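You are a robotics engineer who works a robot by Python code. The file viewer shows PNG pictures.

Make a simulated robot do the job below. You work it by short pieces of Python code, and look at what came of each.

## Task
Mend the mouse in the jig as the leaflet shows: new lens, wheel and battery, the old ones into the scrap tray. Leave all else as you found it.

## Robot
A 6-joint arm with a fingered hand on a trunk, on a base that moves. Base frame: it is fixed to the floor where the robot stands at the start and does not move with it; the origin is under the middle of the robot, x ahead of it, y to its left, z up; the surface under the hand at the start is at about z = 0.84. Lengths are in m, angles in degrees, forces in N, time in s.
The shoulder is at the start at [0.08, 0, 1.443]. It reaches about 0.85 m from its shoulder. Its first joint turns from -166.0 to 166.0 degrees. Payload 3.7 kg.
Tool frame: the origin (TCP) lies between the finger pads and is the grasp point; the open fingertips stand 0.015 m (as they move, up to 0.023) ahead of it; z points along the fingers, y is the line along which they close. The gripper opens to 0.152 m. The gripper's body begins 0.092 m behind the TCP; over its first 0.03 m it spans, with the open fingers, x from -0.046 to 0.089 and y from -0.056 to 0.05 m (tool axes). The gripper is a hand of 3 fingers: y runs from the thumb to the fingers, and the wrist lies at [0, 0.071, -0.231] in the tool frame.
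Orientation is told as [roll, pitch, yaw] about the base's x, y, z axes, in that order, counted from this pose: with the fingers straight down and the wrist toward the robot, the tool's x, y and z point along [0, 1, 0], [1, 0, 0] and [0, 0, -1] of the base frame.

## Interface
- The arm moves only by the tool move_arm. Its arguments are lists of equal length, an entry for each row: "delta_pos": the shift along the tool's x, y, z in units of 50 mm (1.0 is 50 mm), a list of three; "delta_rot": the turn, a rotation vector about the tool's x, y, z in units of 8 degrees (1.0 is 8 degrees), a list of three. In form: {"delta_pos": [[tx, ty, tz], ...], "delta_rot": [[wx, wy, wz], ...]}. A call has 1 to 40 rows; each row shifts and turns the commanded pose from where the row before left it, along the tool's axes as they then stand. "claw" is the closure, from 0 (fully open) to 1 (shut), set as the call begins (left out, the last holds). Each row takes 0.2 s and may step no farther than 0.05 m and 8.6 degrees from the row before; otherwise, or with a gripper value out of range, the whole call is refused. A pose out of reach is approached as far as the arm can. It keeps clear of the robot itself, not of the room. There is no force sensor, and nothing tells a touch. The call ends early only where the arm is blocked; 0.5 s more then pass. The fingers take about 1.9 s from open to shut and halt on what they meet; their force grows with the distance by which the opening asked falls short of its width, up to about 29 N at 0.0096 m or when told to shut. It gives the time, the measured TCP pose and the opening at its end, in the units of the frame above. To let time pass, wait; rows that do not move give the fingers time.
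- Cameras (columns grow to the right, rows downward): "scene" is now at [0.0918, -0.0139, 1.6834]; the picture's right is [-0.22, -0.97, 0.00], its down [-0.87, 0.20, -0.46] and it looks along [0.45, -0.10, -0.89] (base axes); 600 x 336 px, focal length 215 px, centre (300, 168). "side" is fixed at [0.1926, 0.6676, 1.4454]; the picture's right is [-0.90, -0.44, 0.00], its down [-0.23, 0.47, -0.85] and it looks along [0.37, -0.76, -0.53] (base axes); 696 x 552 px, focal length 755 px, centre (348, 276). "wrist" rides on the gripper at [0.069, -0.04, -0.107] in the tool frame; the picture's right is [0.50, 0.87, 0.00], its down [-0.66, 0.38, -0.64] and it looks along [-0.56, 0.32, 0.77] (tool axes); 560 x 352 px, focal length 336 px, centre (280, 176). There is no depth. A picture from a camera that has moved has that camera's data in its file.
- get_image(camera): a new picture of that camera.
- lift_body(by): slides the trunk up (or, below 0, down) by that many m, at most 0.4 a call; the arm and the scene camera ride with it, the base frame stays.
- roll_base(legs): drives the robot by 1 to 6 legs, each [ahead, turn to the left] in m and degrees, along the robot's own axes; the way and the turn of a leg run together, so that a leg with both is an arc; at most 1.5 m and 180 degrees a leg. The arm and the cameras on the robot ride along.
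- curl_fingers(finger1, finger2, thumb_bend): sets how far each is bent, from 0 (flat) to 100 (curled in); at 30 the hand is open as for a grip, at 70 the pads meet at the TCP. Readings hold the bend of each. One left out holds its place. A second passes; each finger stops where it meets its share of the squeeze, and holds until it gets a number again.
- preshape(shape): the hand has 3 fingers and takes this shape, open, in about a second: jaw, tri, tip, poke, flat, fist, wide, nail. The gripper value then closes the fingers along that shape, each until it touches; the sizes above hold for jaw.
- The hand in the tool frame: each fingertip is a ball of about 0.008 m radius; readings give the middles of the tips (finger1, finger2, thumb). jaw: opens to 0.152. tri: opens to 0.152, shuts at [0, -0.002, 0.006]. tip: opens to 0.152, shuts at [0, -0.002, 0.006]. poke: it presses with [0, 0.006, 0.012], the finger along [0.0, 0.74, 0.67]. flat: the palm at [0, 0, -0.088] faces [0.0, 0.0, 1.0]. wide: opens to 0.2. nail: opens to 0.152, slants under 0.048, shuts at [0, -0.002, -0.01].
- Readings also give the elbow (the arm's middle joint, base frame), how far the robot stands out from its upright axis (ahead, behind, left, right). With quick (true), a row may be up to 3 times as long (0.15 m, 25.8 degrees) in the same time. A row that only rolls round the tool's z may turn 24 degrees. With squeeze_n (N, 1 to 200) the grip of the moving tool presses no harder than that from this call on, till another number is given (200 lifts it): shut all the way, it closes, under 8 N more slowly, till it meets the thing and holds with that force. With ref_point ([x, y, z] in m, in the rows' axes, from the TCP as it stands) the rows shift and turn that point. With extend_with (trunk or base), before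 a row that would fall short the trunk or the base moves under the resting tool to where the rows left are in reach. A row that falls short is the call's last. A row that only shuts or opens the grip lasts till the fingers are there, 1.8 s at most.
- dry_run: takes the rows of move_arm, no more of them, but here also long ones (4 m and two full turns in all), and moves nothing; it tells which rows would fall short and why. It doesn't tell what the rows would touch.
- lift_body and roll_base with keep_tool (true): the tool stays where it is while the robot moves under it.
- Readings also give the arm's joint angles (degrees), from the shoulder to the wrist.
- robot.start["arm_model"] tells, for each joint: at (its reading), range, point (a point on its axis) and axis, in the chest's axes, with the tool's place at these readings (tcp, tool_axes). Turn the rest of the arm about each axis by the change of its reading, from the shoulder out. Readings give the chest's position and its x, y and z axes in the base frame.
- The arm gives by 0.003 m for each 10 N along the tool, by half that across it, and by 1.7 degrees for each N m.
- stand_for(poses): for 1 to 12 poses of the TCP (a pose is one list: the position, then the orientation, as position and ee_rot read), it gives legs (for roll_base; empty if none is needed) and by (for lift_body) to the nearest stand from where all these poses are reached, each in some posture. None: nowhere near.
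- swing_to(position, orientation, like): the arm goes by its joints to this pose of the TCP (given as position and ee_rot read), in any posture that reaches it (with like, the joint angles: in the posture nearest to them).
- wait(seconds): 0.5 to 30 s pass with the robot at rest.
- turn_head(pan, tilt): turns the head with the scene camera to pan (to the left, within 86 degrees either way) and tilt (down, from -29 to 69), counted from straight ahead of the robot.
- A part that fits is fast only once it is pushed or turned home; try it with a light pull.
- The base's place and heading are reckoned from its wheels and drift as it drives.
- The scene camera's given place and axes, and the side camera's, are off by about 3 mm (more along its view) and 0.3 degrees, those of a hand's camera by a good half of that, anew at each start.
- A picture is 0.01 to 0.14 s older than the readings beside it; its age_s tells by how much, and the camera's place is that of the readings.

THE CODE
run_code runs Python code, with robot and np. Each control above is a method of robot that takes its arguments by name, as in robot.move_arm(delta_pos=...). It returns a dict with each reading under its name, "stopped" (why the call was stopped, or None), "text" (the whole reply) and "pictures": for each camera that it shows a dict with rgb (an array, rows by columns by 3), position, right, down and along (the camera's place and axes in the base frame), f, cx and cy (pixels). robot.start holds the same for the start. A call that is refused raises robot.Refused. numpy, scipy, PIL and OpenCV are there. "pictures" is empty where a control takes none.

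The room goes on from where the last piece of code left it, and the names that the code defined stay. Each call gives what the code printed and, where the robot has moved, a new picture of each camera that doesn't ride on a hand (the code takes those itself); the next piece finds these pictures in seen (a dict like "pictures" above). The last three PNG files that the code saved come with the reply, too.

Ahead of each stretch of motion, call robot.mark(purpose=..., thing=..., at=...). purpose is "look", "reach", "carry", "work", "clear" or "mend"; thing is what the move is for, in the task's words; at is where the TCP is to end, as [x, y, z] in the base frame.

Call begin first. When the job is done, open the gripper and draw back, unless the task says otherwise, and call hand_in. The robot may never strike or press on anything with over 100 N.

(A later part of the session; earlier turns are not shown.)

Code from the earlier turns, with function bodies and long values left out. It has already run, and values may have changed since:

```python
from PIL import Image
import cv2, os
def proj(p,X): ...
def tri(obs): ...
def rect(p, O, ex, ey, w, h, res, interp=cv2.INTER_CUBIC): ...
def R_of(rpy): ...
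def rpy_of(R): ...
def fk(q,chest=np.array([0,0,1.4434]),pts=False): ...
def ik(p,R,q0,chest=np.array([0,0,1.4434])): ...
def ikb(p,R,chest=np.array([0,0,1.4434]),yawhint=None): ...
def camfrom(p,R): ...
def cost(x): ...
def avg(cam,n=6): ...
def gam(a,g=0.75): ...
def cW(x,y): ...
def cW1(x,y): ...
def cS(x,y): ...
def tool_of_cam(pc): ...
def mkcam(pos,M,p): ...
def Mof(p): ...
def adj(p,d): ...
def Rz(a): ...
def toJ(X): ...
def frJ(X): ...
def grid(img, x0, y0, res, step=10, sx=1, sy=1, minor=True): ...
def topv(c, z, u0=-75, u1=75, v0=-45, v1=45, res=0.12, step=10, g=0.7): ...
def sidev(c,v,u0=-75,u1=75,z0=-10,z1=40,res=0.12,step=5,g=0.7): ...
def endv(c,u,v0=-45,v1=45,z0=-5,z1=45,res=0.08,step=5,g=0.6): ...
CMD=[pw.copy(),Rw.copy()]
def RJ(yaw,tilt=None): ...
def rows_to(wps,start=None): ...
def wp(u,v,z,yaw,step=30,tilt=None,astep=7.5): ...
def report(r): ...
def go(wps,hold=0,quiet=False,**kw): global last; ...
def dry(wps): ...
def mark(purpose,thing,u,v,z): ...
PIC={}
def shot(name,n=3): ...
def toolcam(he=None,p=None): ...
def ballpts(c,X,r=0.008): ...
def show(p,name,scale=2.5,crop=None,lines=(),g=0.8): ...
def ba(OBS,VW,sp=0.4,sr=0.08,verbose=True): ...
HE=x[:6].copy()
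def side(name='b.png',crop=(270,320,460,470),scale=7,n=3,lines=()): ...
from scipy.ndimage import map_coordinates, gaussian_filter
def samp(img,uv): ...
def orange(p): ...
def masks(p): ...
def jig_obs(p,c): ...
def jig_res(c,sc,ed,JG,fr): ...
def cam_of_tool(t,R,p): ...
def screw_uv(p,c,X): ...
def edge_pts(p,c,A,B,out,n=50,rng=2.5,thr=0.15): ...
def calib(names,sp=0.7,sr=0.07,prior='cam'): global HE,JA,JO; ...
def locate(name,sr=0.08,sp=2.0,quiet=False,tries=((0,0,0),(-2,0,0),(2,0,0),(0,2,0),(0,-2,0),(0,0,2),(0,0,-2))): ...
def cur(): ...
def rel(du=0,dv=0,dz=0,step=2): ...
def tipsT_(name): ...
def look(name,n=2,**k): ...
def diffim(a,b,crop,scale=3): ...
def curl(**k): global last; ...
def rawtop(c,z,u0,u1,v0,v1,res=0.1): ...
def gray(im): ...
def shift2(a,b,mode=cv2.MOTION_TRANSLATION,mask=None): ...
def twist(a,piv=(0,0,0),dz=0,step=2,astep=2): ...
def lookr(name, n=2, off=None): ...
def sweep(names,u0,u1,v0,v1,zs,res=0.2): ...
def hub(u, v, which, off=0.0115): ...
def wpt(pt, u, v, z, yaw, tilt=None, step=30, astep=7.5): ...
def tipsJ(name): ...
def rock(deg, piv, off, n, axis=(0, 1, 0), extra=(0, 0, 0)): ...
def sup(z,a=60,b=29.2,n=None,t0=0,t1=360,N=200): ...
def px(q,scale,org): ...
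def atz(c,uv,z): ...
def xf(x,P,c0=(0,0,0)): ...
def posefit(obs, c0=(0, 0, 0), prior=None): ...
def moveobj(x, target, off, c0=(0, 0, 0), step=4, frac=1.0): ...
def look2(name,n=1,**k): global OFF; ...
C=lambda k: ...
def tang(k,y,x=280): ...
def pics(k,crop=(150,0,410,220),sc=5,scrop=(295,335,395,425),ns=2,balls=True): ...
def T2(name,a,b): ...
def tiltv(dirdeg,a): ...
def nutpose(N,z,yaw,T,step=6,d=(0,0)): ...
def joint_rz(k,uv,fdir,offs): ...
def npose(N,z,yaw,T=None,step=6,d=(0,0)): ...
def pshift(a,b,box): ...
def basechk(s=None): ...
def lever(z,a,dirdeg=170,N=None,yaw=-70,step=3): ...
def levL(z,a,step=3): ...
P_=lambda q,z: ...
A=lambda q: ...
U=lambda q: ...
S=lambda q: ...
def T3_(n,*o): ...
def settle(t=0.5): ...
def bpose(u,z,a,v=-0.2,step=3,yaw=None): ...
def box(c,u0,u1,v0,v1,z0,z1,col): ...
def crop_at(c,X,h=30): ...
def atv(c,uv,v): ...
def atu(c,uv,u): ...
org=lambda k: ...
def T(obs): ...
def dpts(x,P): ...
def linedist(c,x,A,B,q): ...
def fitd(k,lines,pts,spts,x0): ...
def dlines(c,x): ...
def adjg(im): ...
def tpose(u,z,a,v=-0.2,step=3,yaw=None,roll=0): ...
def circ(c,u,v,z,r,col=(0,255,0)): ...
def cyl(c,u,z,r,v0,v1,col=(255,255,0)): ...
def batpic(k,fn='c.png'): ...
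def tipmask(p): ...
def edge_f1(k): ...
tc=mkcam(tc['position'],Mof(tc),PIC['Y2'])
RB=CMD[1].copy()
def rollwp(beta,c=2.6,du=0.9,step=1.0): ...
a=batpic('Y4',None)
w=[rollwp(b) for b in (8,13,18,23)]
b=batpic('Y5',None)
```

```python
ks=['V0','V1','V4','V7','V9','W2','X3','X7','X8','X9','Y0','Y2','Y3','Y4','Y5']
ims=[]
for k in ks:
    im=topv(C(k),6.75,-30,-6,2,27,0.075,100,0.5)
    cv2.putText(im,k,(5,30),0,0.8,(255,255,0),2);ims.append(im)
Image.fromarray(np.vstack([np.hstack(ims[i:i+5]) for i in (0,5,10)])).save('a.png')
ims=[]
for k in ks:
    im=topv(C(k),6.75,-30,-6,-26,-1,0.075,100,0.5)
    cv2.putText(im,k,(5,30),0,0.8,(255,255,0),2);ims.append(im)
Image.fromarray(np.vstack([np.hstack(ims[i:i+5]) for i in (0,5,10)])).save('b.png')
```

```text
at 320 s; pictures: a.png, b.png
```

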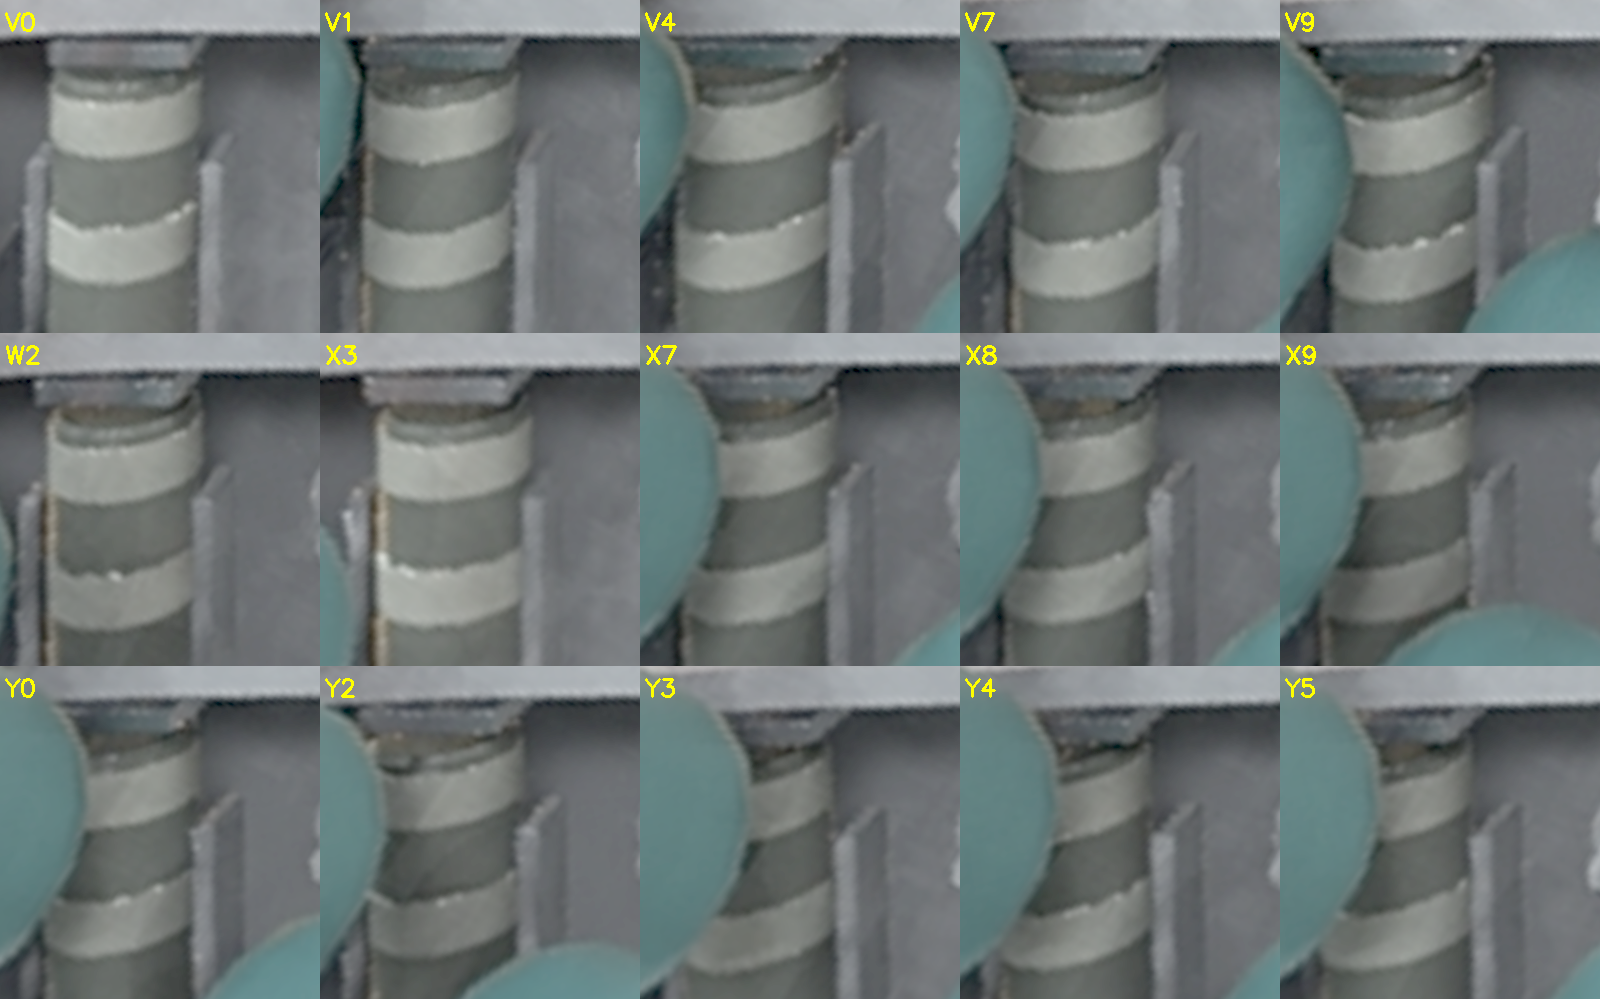

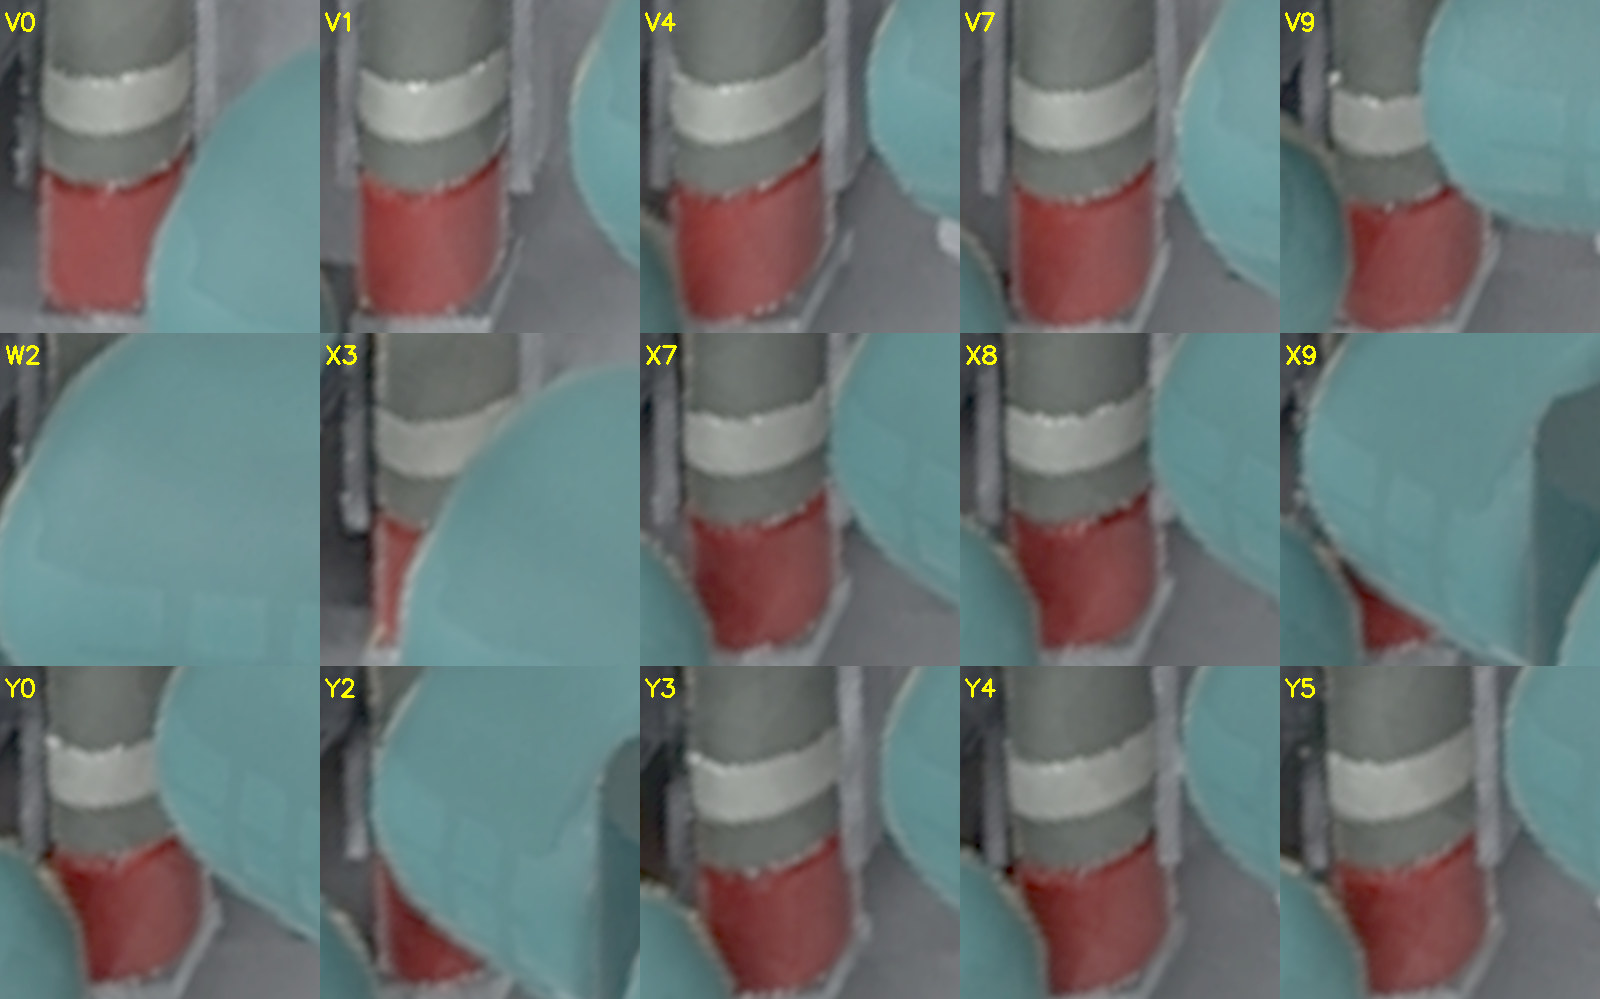

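```python
mark('mend','old battery',-18,0,28)
r=go([(frJ([-17.6,-1.6,23.6]),RB,2.0),(frJ([-18.0,-1.5,28]),RB,3)])
p=look2('Y6',6)
ks=['M4','O1','V0','X6','Y6']
ims=[]
for v in (23,-23):
  row=[]
  for k in ks:
    c=C(k);cr=crop_at(c,(-21,v,9),20)
    L=[(proj(c,frJ([[-26,v*22/23,z],[-16,v*22/23,z],[-16,v*23.5/23,z],[-26,v*23.5/23,z],[-26,v*22/23,z]])),(255,255,0)) for z in (10.5,)]
    im=show(PIC[k],None,8,cr,L,0.5)
    cv2.putText(im,k,(5,20),0,0.7,(255,255,0),2);row.append(im)
  ims.append(np.hstack(row))
Image.fromarray(np.vstack(ims)).save('a.png')
ims=[]
for v in (23,-23):
  ims.append(np.hstack([show(PIC[k],None,8,crop_at(C(k),(-21,v,9),20),(),0.5) for k in ks]))
Image.fromarray(np.vstack(ims)).save('b.png')
# fingertip outlines
ims=[]
for k in ['W2','Y6']:
    p=PIC[k];c=p['cam'];t,R=p['tool']
    ims.append(show(p,None,4,(170,70,370,260),[(ballpts(c,t+R@np.array(f)),(255,255,0)) for f in p['read']['fingertips']],0.6))
Image.fromarray(np.hstack(ims)).save('c.png')
```

```text
t 321.1 stop None | cmdJ [-18.   -1.5  28. ] measJ [-15.8   1.6  27. ] rot err [ 0.1 -0.2 -0. ] 
  grip 0.0167 fingers bend [65.0, 64.0, 65.0] tip r [17.  19.6 18.2] tip z [5.8 6.3 6.5] 
  q [1.3, 23.5, 0.0, 69.0, 41.7, -109.5, 82.3] chest [0.0005, -0.0001, 1.4225]
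Y6 cmd [-18.   -1.5  28. ] true [-18.32   0.36  26.37] true-cmd [-0.32  1.86 -1.63] rot [ 0.01 -0.12 -0.08] n 2 66 rms 0.51
[[-2.2, -0.3, 18.3], [-28.6, -16.8, 21.4], [-27.7, 16.4, 21.1]]
[[-2.2, -0.3, 18.3], [-28.6, -16.8, 21.4], [-27.7, 16.4, 21.1]]
at 321 s; pictures: scene, side, a.png, b.png, c.png
```

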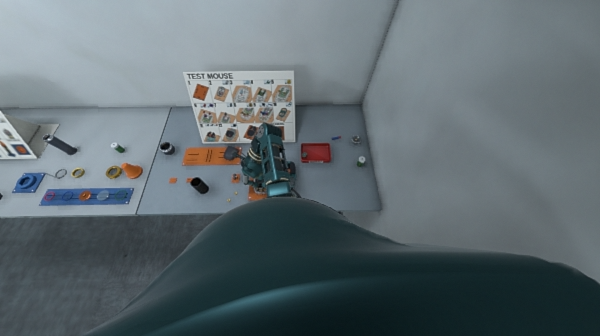

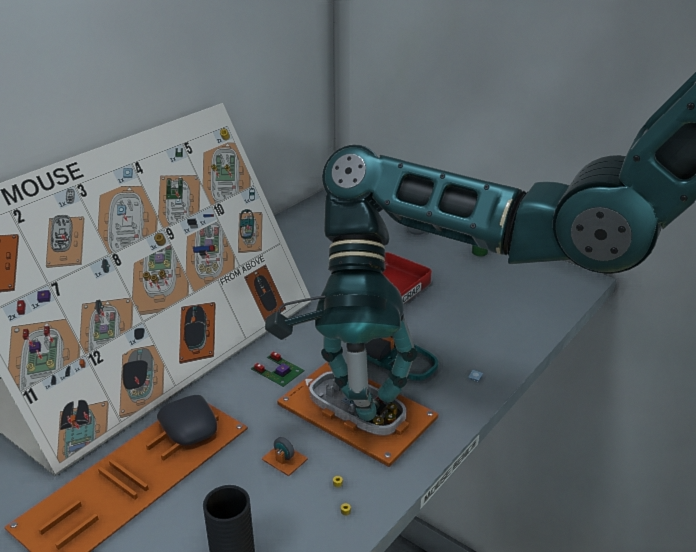

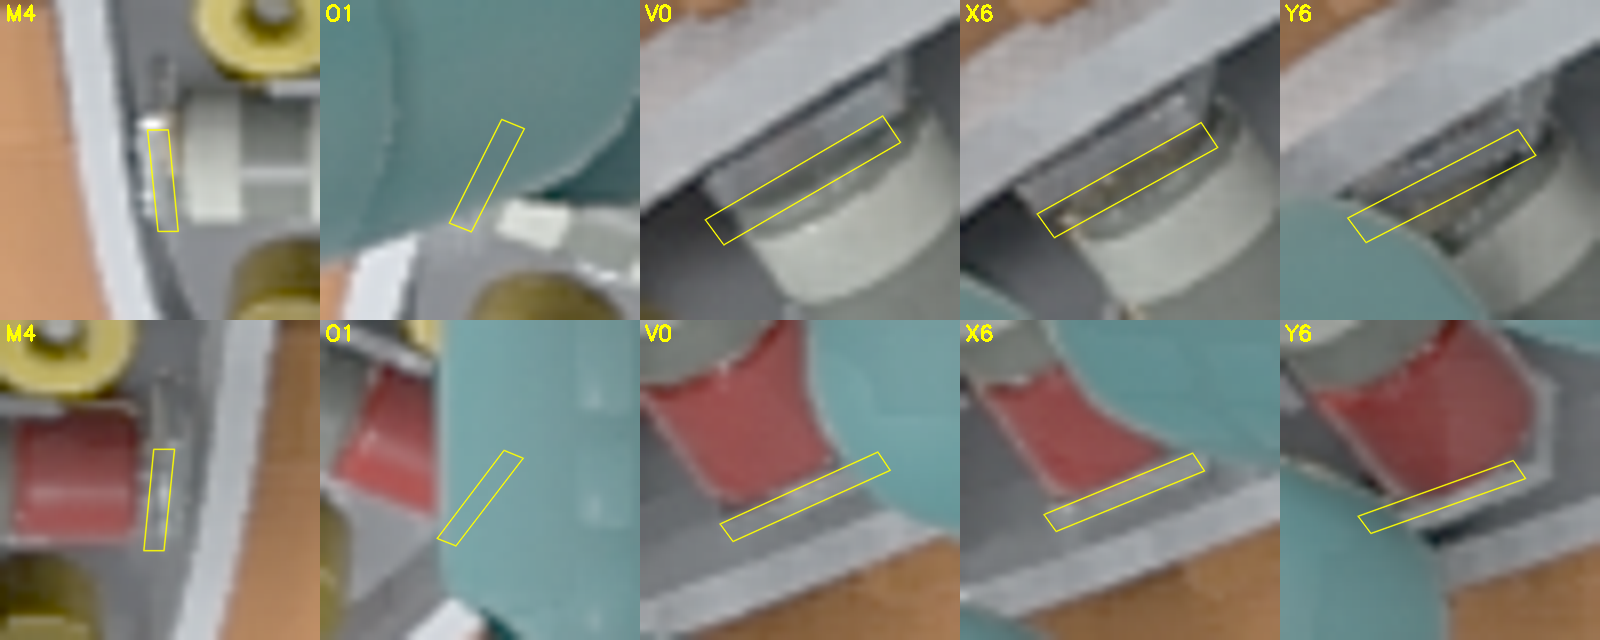

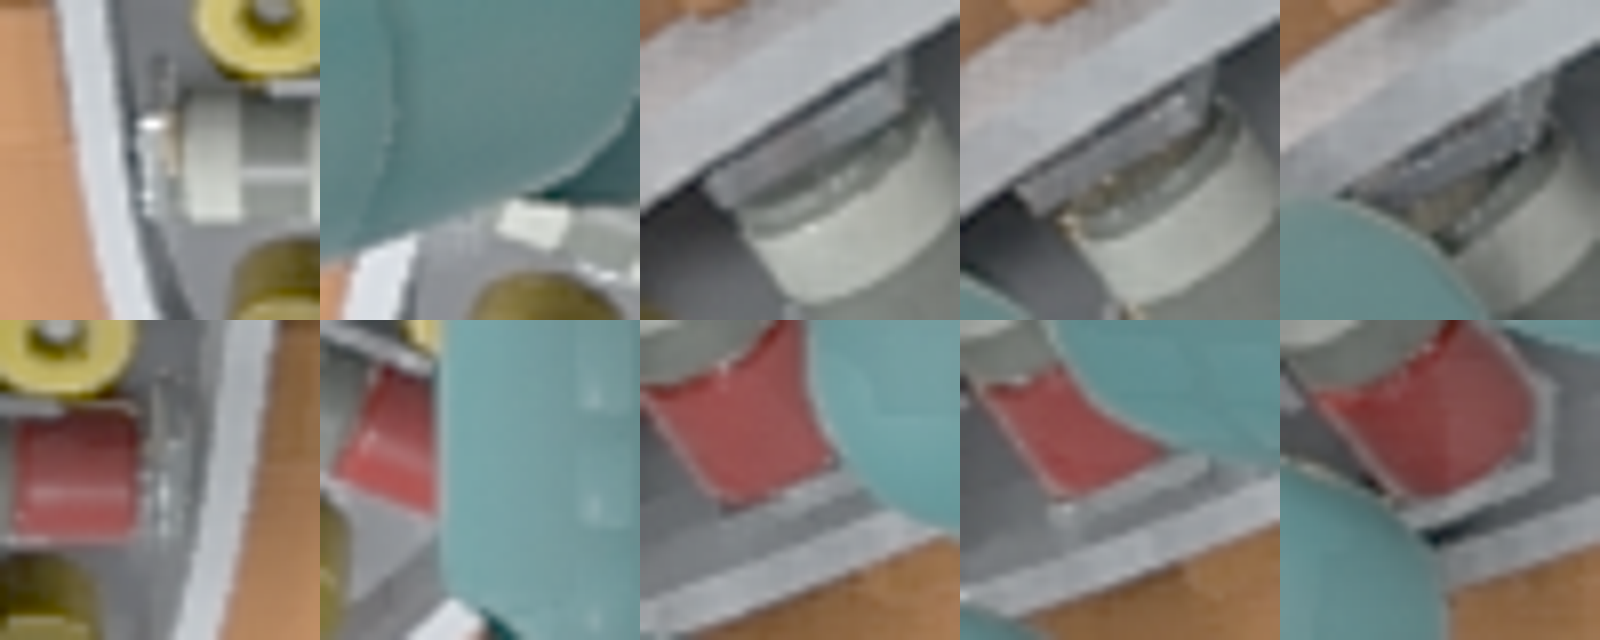

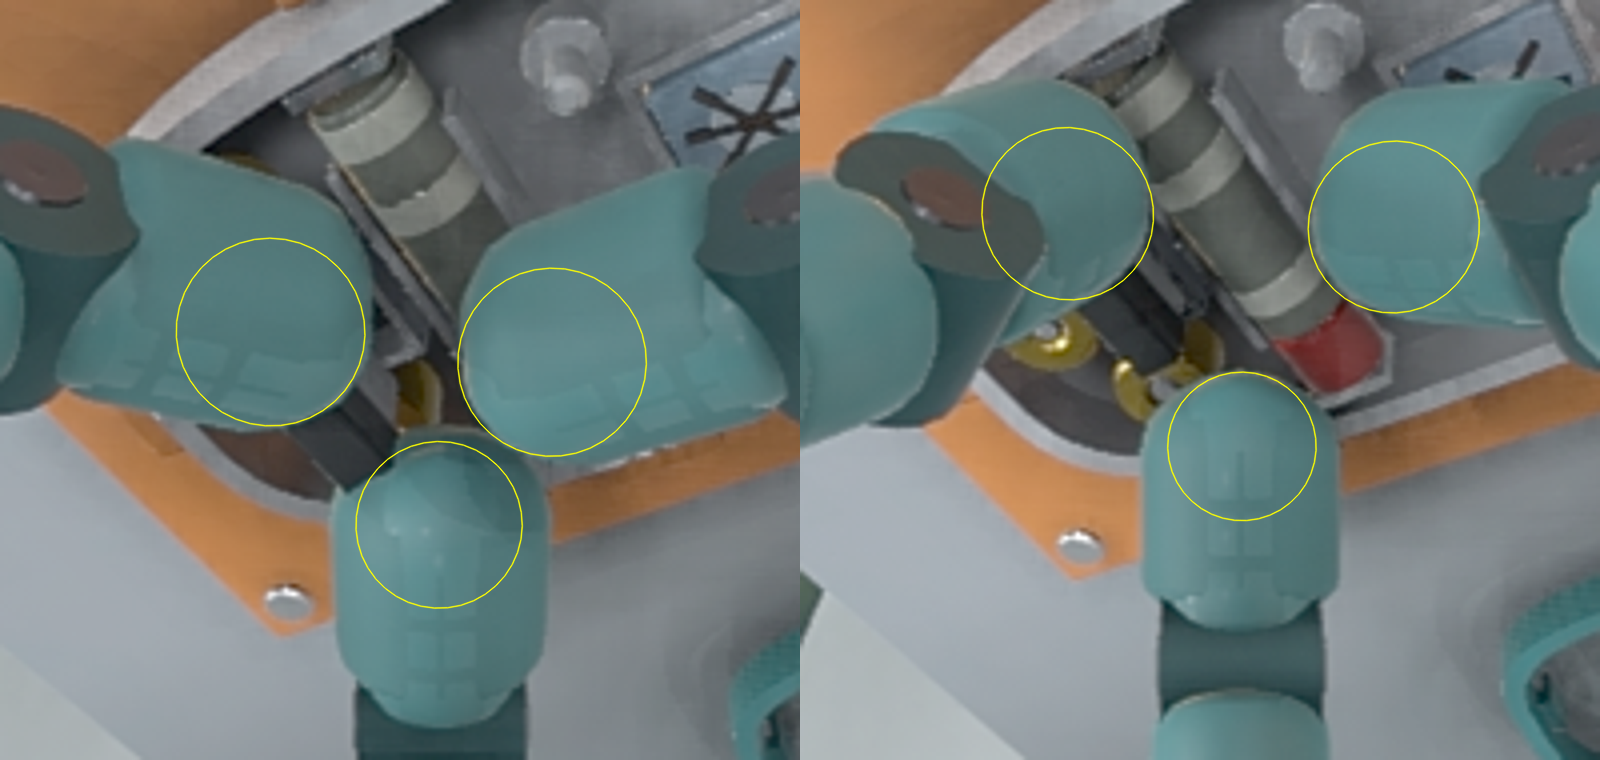

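```python
import matplotlib
matplotlib.use('Agg')
import matplotlib.pyplot as plt
from scipy.ndimage import map_coordinates, gaussian_filter1d
def prof(k,v0,v1,us,z=6.75):
    c=C(k);im=PIC[k]['rgb'].astype(float);vs=np.linspace(v0,v1,14)
    P=np.array([[[u,v,z] for u in us] for v in vs]);q=proj(c,frJ(P.reshape(-1,3)))
    o=np.stack([map_coordinates(im[...,i],[q[:,1]-0.5,q[:,0]-0.5],order=3) for i in range(3)],-1).reshape(len(vs),len(us),3)
    return o.mean(0)
ks=['V0','V1','V2','V3','V4','V5','V6','V7','V8','V9','W0','W2','X0','X3','X6','X7','X8','X9','Y0','Y1','Y2','Y3','Y4','Y5','Y6']
us=np.arange(-19,-11,0.05)
fig,ax=plt.subplots(5,5,figsize=(16,12))
for k,a in zip(ks,ax.ravel()):
    o=toJ(C(k)['position']);ang=np.arctan2(o[0]+21,o[2]-7);corr=5.2/np.cos(ang)-0.25*np.tan(ang)
    A=prof(k,18.0,19.6,us);B=prof(k,11,13,us);R_=prof(k,-18,-16,us);W=prof(k,-13.5,-12,us)
    a.plot(us-corr+5.2,A[:,1],'g');a.plot(us,B[:,2],'b');a.plot(us-corr+5.2,R_[:,0]-R_[:,1]+40,'r');a.plot(us,W[:,2],'c')
    a.set_title(k+' ang %.0f'%np.degrees(ang));a.grid();a.set_xlim(-18,-12)
plt.tight_layout();plt.savefig('a.png',dpi=95)
```

```text
Traceback (most recent call last):
  File "code202", line 1, in <module>
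    import matplotlib
ModuleNotFoundError: No module named 'matplotlib'
at 321 s; pictures: none, as the robot has not moved
```

```python
from scipy.ndimage import map_coordinates, gaussian_filter1d
def prof(k,v0,v1,us,z=6.75):
    c=C(k);im=PIC[k]['rgb'].astype(float);vs=np.linspace(v0,v1,14)
    P=np.array([[[u,v,z] for u in us] for v in vs]);q=proj(c,frJ(P.reshape(-1,3)))
    o=np.stack([map_coordinates(im[...,i],[q[:,1]-0.5,q[:,0]-0.5],order=3) for i in range(3)],-1).reshape(len(vs),len(us),3)
    return o.mean(0)
ks=['V0','V1','V2','V3','V4','V5','V6','V7','V8','V9','W0','W2','X0','X3','X6','X7','X8','X9','Y0','Y1','Y2','Y3','Y4','Y5','Y6']
us=np.arange(-19,-11,0.02)
rows=[]
for k in ks:
    o=toJ(C(k)['position']);ang=np.arctan2(o[0]+21,o[2]-7);corr=5.2/np.cos(ang)-0.25*np.tan(ang)-5.2
    A=prof(k,17.6,19.2,us+corr);B=prof(k,11.5,13.2,us);R_=prof(k,-18,-16,us+corr);W=prof(k,-13.8,-12.6,us)
    st=lambda X,h:np.repeat(gam(np.clip(X,0,255).astype(np.uint8)[None],0.55),h,0)
    row=np.hstack([np.zeros((44,90,3),np.uint8),np.vstack([st(A,20),st(B,20),np.zeros((4,400,3),np.uint8)]),np.zeros((44,20,3),np.uint8),np.vstack([st(R_,20),st(W,20),np.zeros((4,400,3),np.uint8)])])
    cv2.putText(row,k,(5,28),0,0.7,(255,255,0),2)
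    for j in range(9):
        for x0 in (90,510): cv2.line(row,(x0+50*j,39),(x0+50*j,44),(255,255,0),1)
    rows.append(row)
Image.fromarray(np.vstack(rows)).save('a.png')
```

```text
at 321 s; pictures: a.png
```

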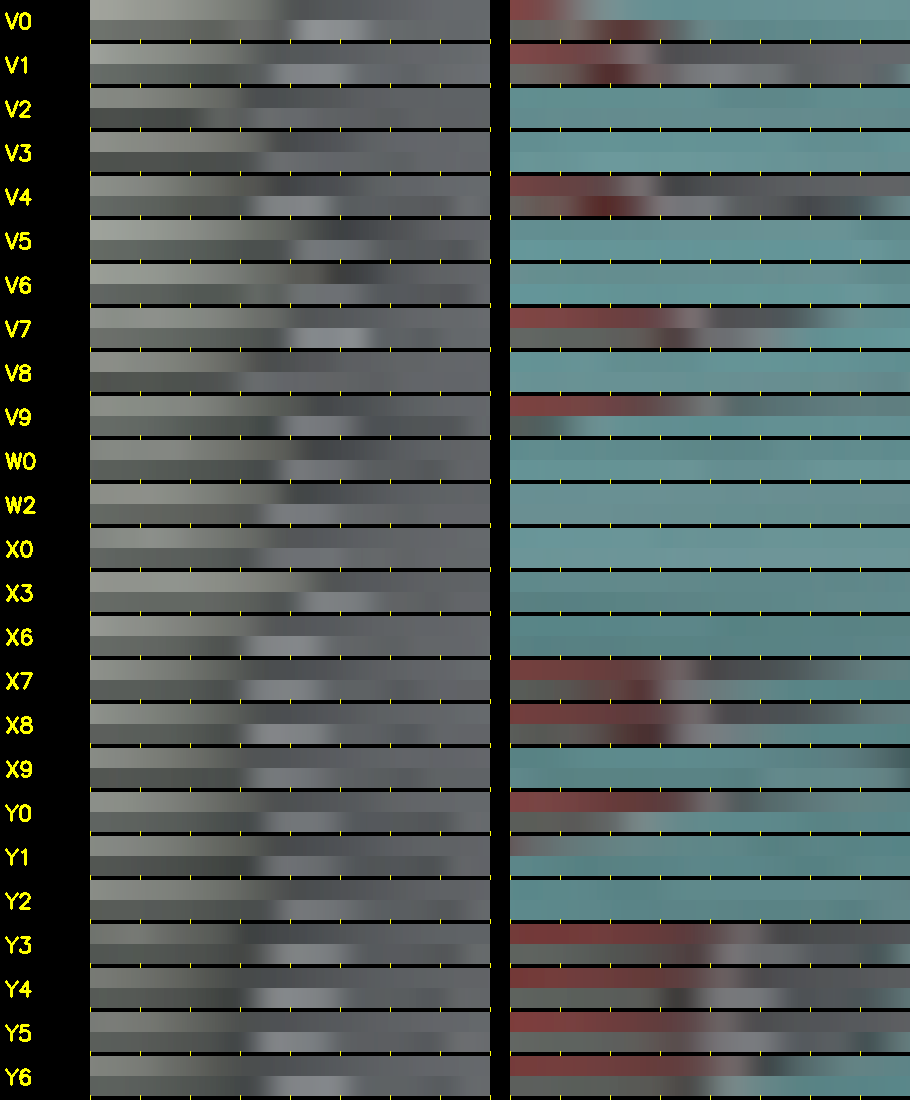

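```python
mark('reach','old battery',-18,0,22)
r=curl(finger1=67)
OF=np.array([-0.8,1.7,-1.5])
YB=-57.3
# rear tips: ball-plane centre 10 mm ahead of them
def rearpose(u,z,a,v=-0.4,step=2):
    return tpose(u+10*np.cos(np.radians(a)),z-10*np.sin(np.radians(a)),a,v=v,step=step)
w=[rearpose(-29.6,18.6,12,step=2.5),rearpose(-29.5,15.6,12,step=1.0)]
print([toJ(x[0]).round(1).tolist() for x in w]);dry(w)
r=go(w,hold=1,squeeze_n=8)
p=look2('Y7',4)
pics('Y7',crop=(120,0,440,260),sc=3.5,scrop=(275,315,415,445))
batpic('Y7');
```

```text
t 322.0 stop None | cmdJ [-18.   -1.5  28. ] measJ [-15.8   1.6  26.9] rot err [-0.  -0.2 -0. ] 
  grip 0.0144 fingers bend [67.0, 64.0, 65.0] tip r [13.7 19.6 18.2] tip z [6.  6.3 6.5] 
  q [1.3, 23.5, 0.0, 69.0, 41.7, -109.5, 82.3] chest [0.0006, -0.0001, 1.4225]
[[-17.8, -2.1, 23.9], [-17.7, -2.1, 20.9]]
6 rows: every row is in reach
fingertips at the last pose, as now bent (base frame): [[0.473, 0.061, 0.861], [0.448, 0.048, 0.866], [0.453, 0.081, 0.865]]
t 323.5 stop None | cmdJ [-17.7  -2.1  20.9] measJ [-16.9  -0.9  22.1] rot err [ 0.1 -0.1 -0.2] 
  grip 0.0143 fingers bend [67.0, 64.0, 65.0] tip r [13.7 19.6 18.2] tip z [6.  6.3 6.5] 
  q [1.6, 28.3, 0.0, 58.3, 41.7, -110.6, 77.8] chest [-0.001, 0.0003, 1.4232]
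Y7 cmd [-17.7  -2.1  20.9] true [-18.51   0.04  21.17] true-cmd [-0.84  2.14  0.28] rot [ 0.04 -0.16 -0.08] n 2 63 rms 0.35
[[-6.4, 0.0, 12.5], [-28.0, -17.7, 16.7], [-29.3, 15.5, 16.8]]
[[-6.4, 0.0, 12.5], [-28.0, -17.7, 16.7], [-29.3, 15.5, 16.8]]
at 324 s; pictures: scene, side, a.png, b.png, c.png
```

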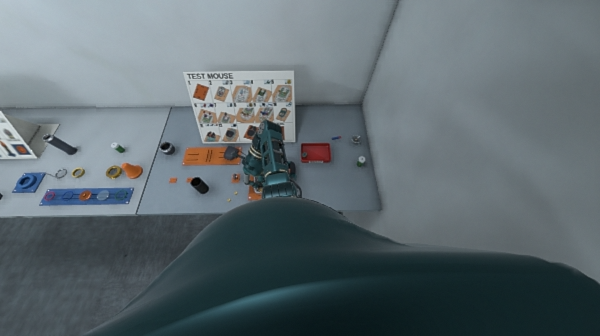

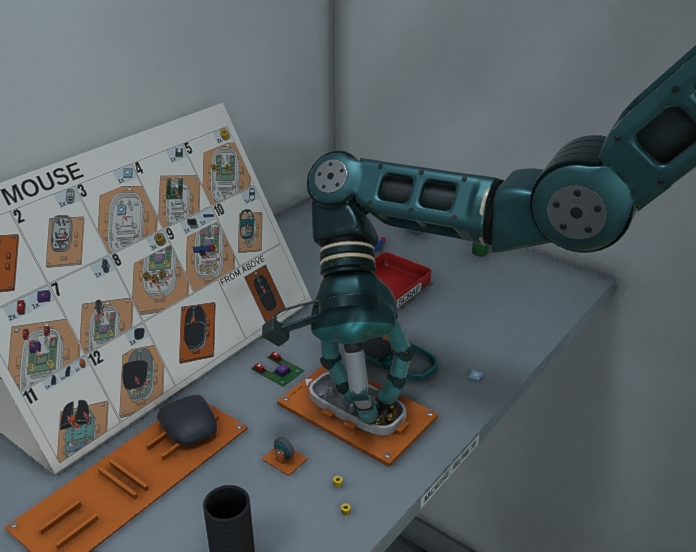

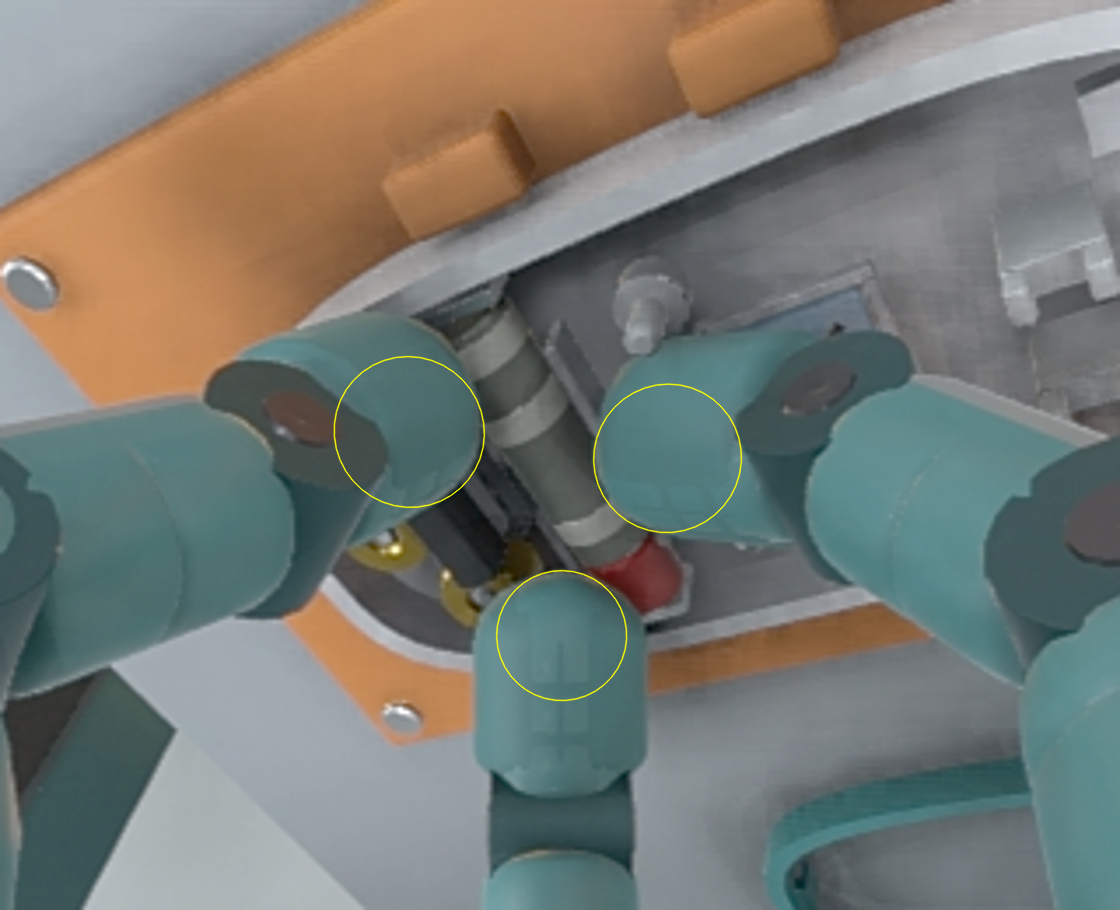

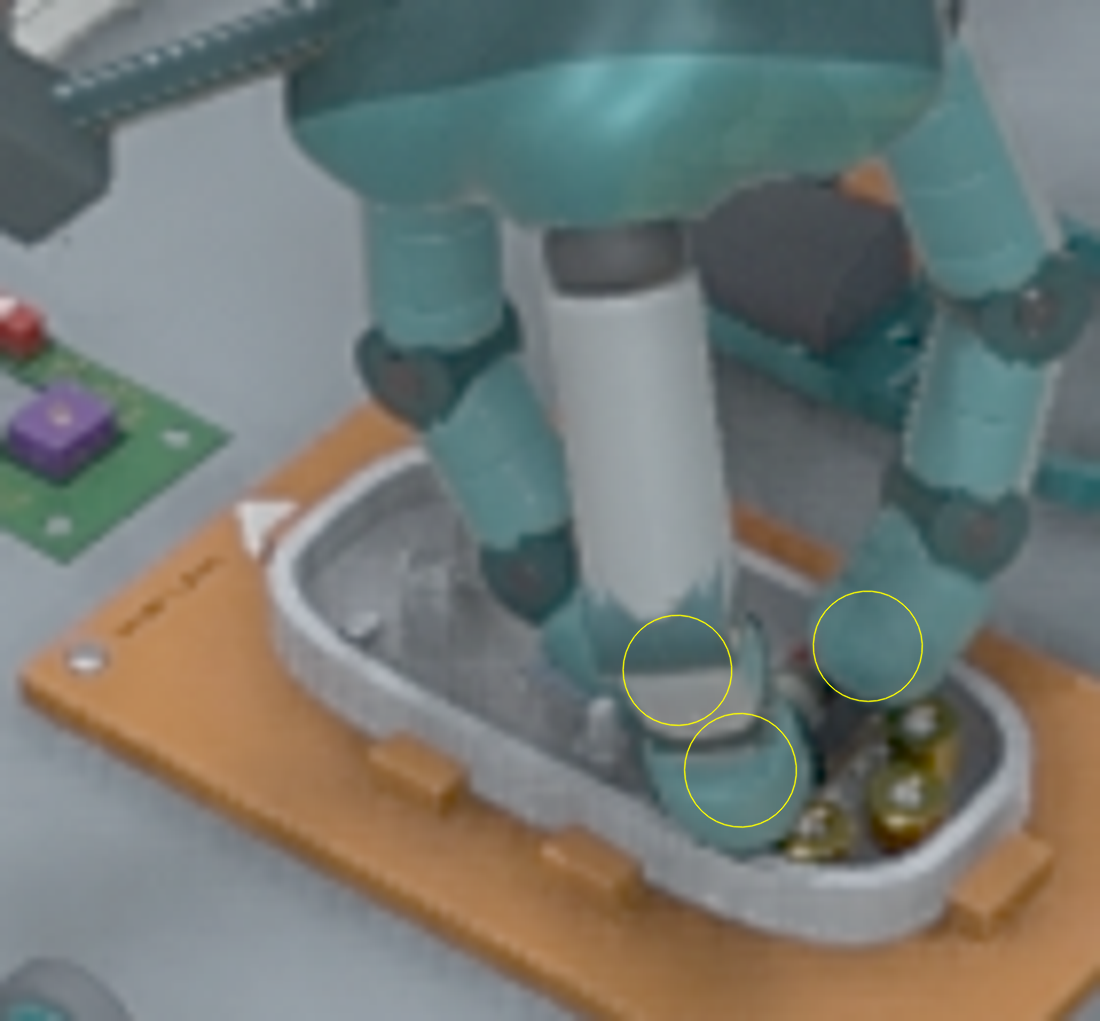

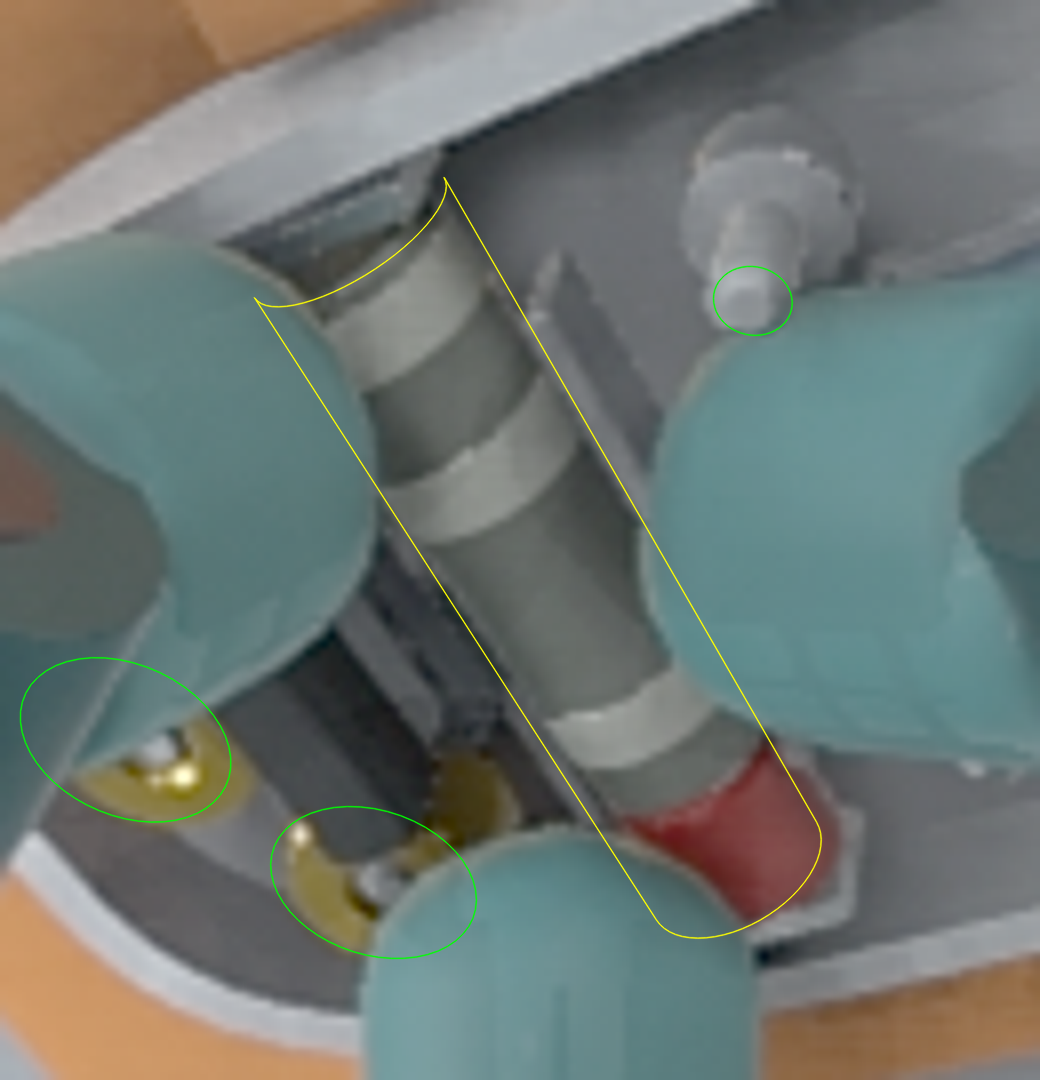

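```python
r=curl(finger1=73)
r=settle(0.6)
p=look2('Y8',4)
print(edge_f1('Y7'),edge_f1('Y8'))
pics('Y8',crop=(120,0,440,260),sc=3.5,scrop=(275,315,415,445))
batpic('Y8');
```

```text
t 325.2 stop None | cmdJ [-17.7  -2.1  20.9] measJ [-16.3  -0.9  22.1] rot err [ 0.  -0.1 -0.3] 
  grip 0.01 fingers bend [70.0, 64.0, 65.0] tip r [ 8.5 20.7 18.2] tip z [5.  6.1 6.5] 
  q [1.6, 28.4, 0.0, 58.3, 41.7, -110.5, 78.0] chest [-0.0008, -0.0, 1.4231]
t 325.8 stop None | cmdJ [-17.7  -2.1  20.9] measJ [-16.3  -0.9  22.1] rot err [ 0.  -0.1 -0.3] 
  grip 0.01 fingers bend [70.0, 64.0, 65.0] tip r [ 8.5 20.7 18.2] tip z [5.  6.1 6.5] 
  q [1.6, 28.4, 0.0, 58.2, 41.7, -110.5, 78.0] chest [-0.0008, -0.0, 1.4231]
Y8 cmd [-17.7  -2.1  20.9] true [-17.89   0.07  21.21] true-cmd [-0.22  2.17  0.32] rot [ 0.02 -0.19 -0.21] n 2 64 rms 0.43
[[-10.6, 0.0, 14.6], [-29.3, -17.8, 17.4], [-28.6, 15.5, 16.8]]
[[-10.6, 0.0, 14.6], [-29.3, -17.8, 17.4], [-28.6, 15.5, 16.8]]
[288.2 128.8] [276.  133.1]
at 326 s; pictures: scene, side, a.png, b.png, c.png
```

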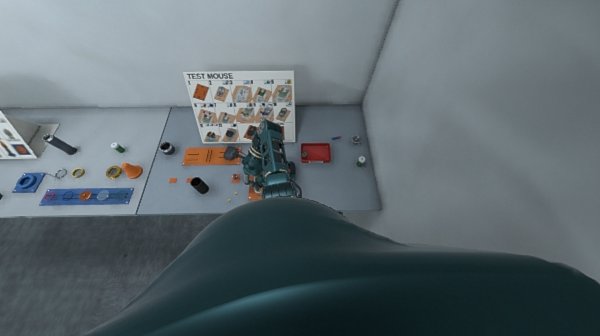

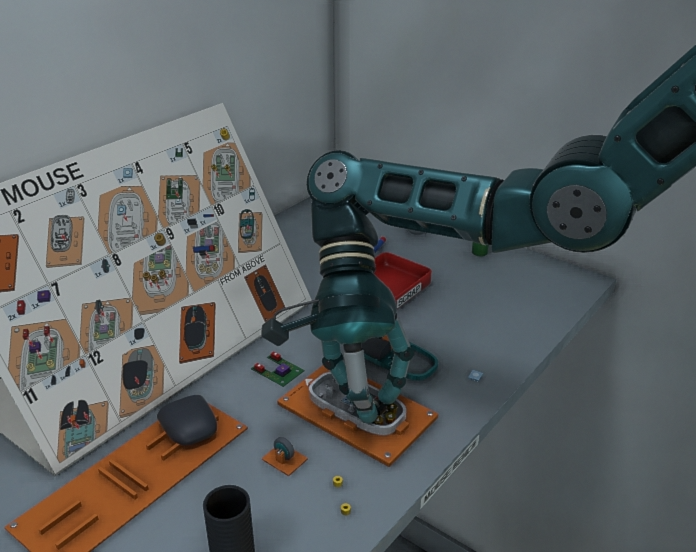

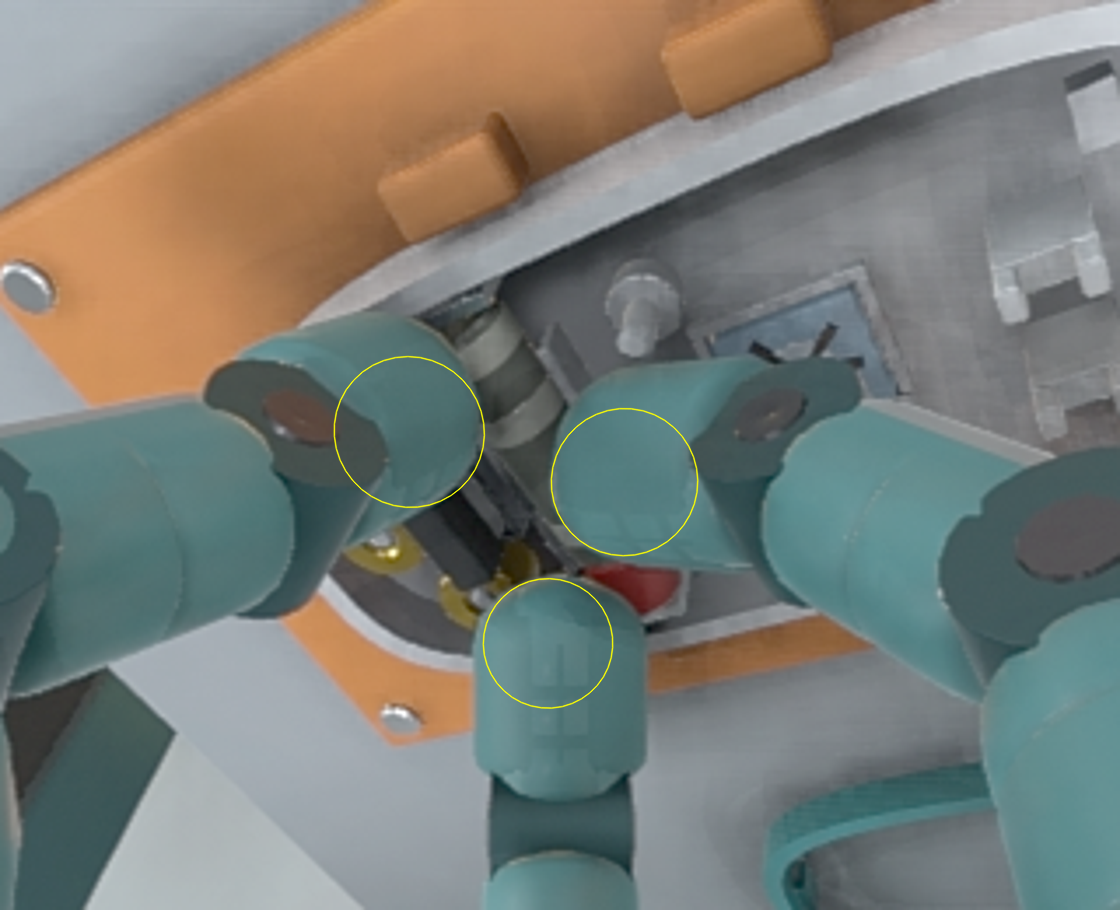

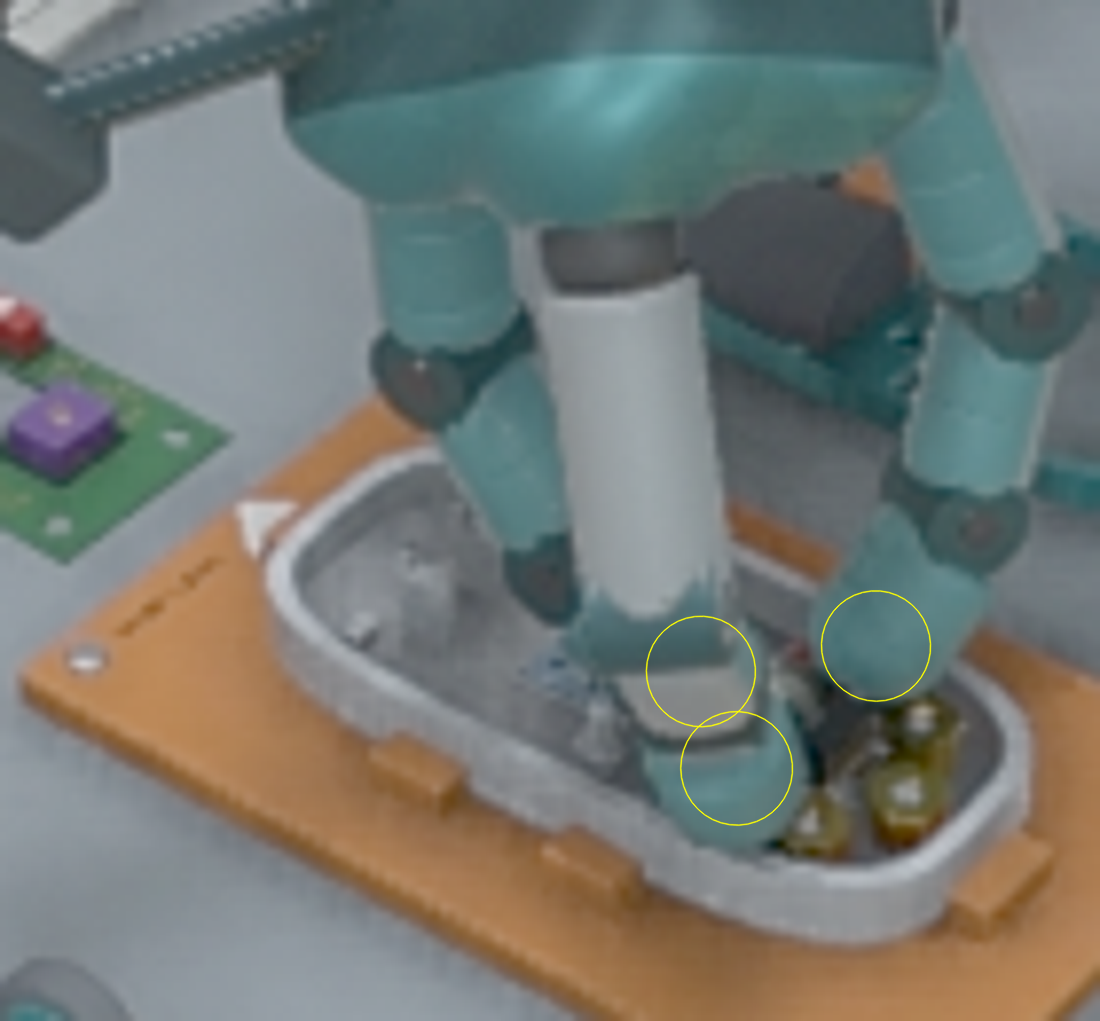

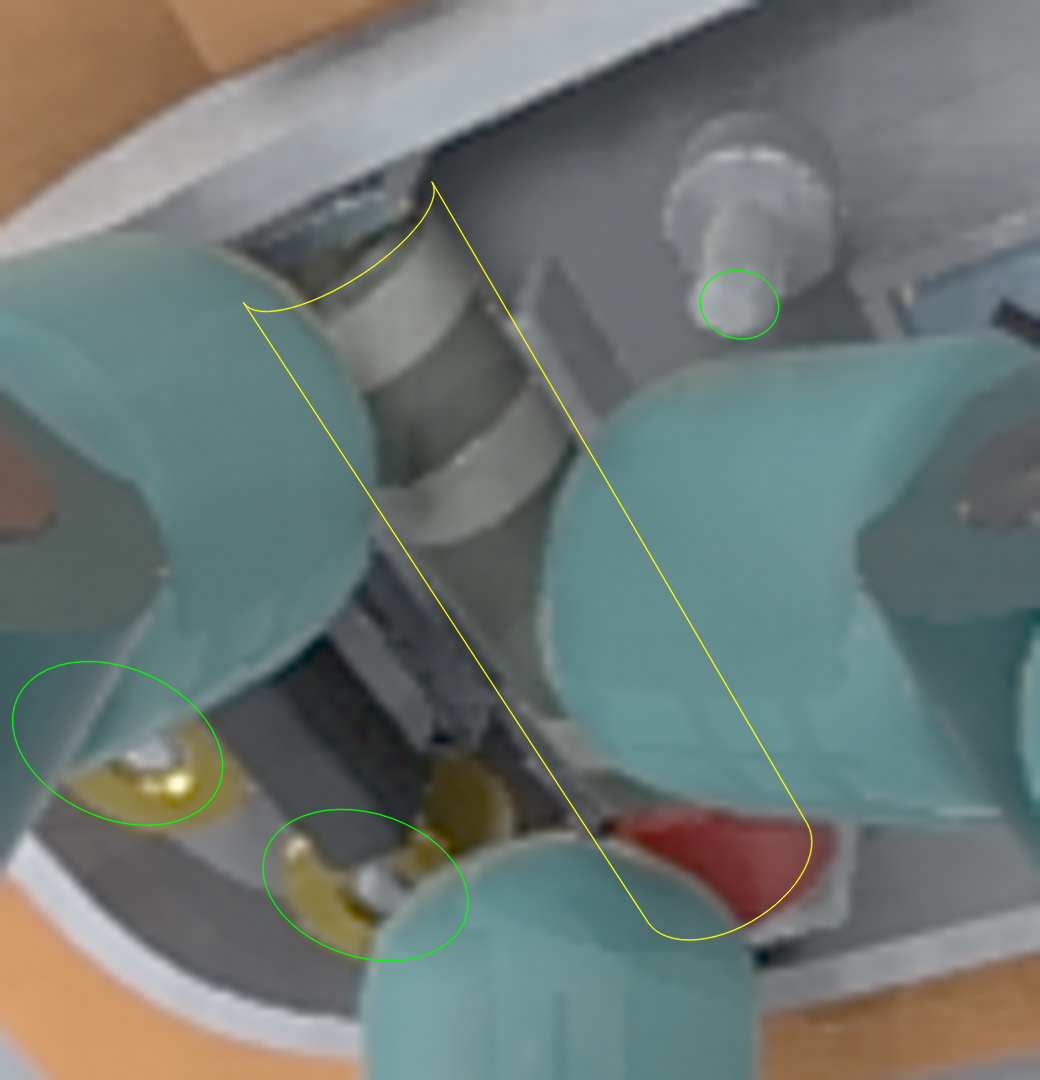

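```python
mark('work','old battery',-17,0,26)
r=go([rel(0.4,0.3,2.0,step=1.1),rel(0.4,0.3,5.2,step=1.1)],hold=0)
p=look2('Y9',4)
print(edge_f1('Y9'))
pics('Y9',crop=(120,0,440,260),sc=3.5,scrop=(275,315,415,445))
batpic('Y9');basechk();
```

```text
t 327.0 stop None | cmdJ [-17.3  -1.8  26.1] measJ [-16.4  -0.3  25.1] rot err [-0.1 -0.3 -0.1] 
  grip 0.0062 fingers bend [74.0, 65.0, 65.0] tip r [ 2.4 18.8 18.2] tip z [0.8 4.9 6.5] 
  q [1.6, 28.1, 0.0, 59.5, 41.8, -111.3, 78.5] chest [-0.0001, -0.0002, 1.4238]
Y9 cmd [-17.3  -1.8  26.1] true [-17.66  -0.13  24.51] true-cmd [-0.39  1.67 -1.58] rot [ 0.02 -0.2  -0.11] n 2 59 rms 0.43
[[-15.7, 0.7, 23.3], [-26.6, -17.1, 21.4], [-28.4, 15.3, 20.1]]
[[-15.7, 0.7, 23.3], [-26.6, -17.1, 21.4], [-28.4, 15.3, 20.1]]
[265.5 141.7]
  base px shift {'frontL': (-0.67, 0.33, 0.76), 'rear': (0.0, -0.33, 0.93), 'wL': (0.0, -0.17, 0.79)}
at 327 s; pictures: scene, side, a.png, b.png, c.png
```

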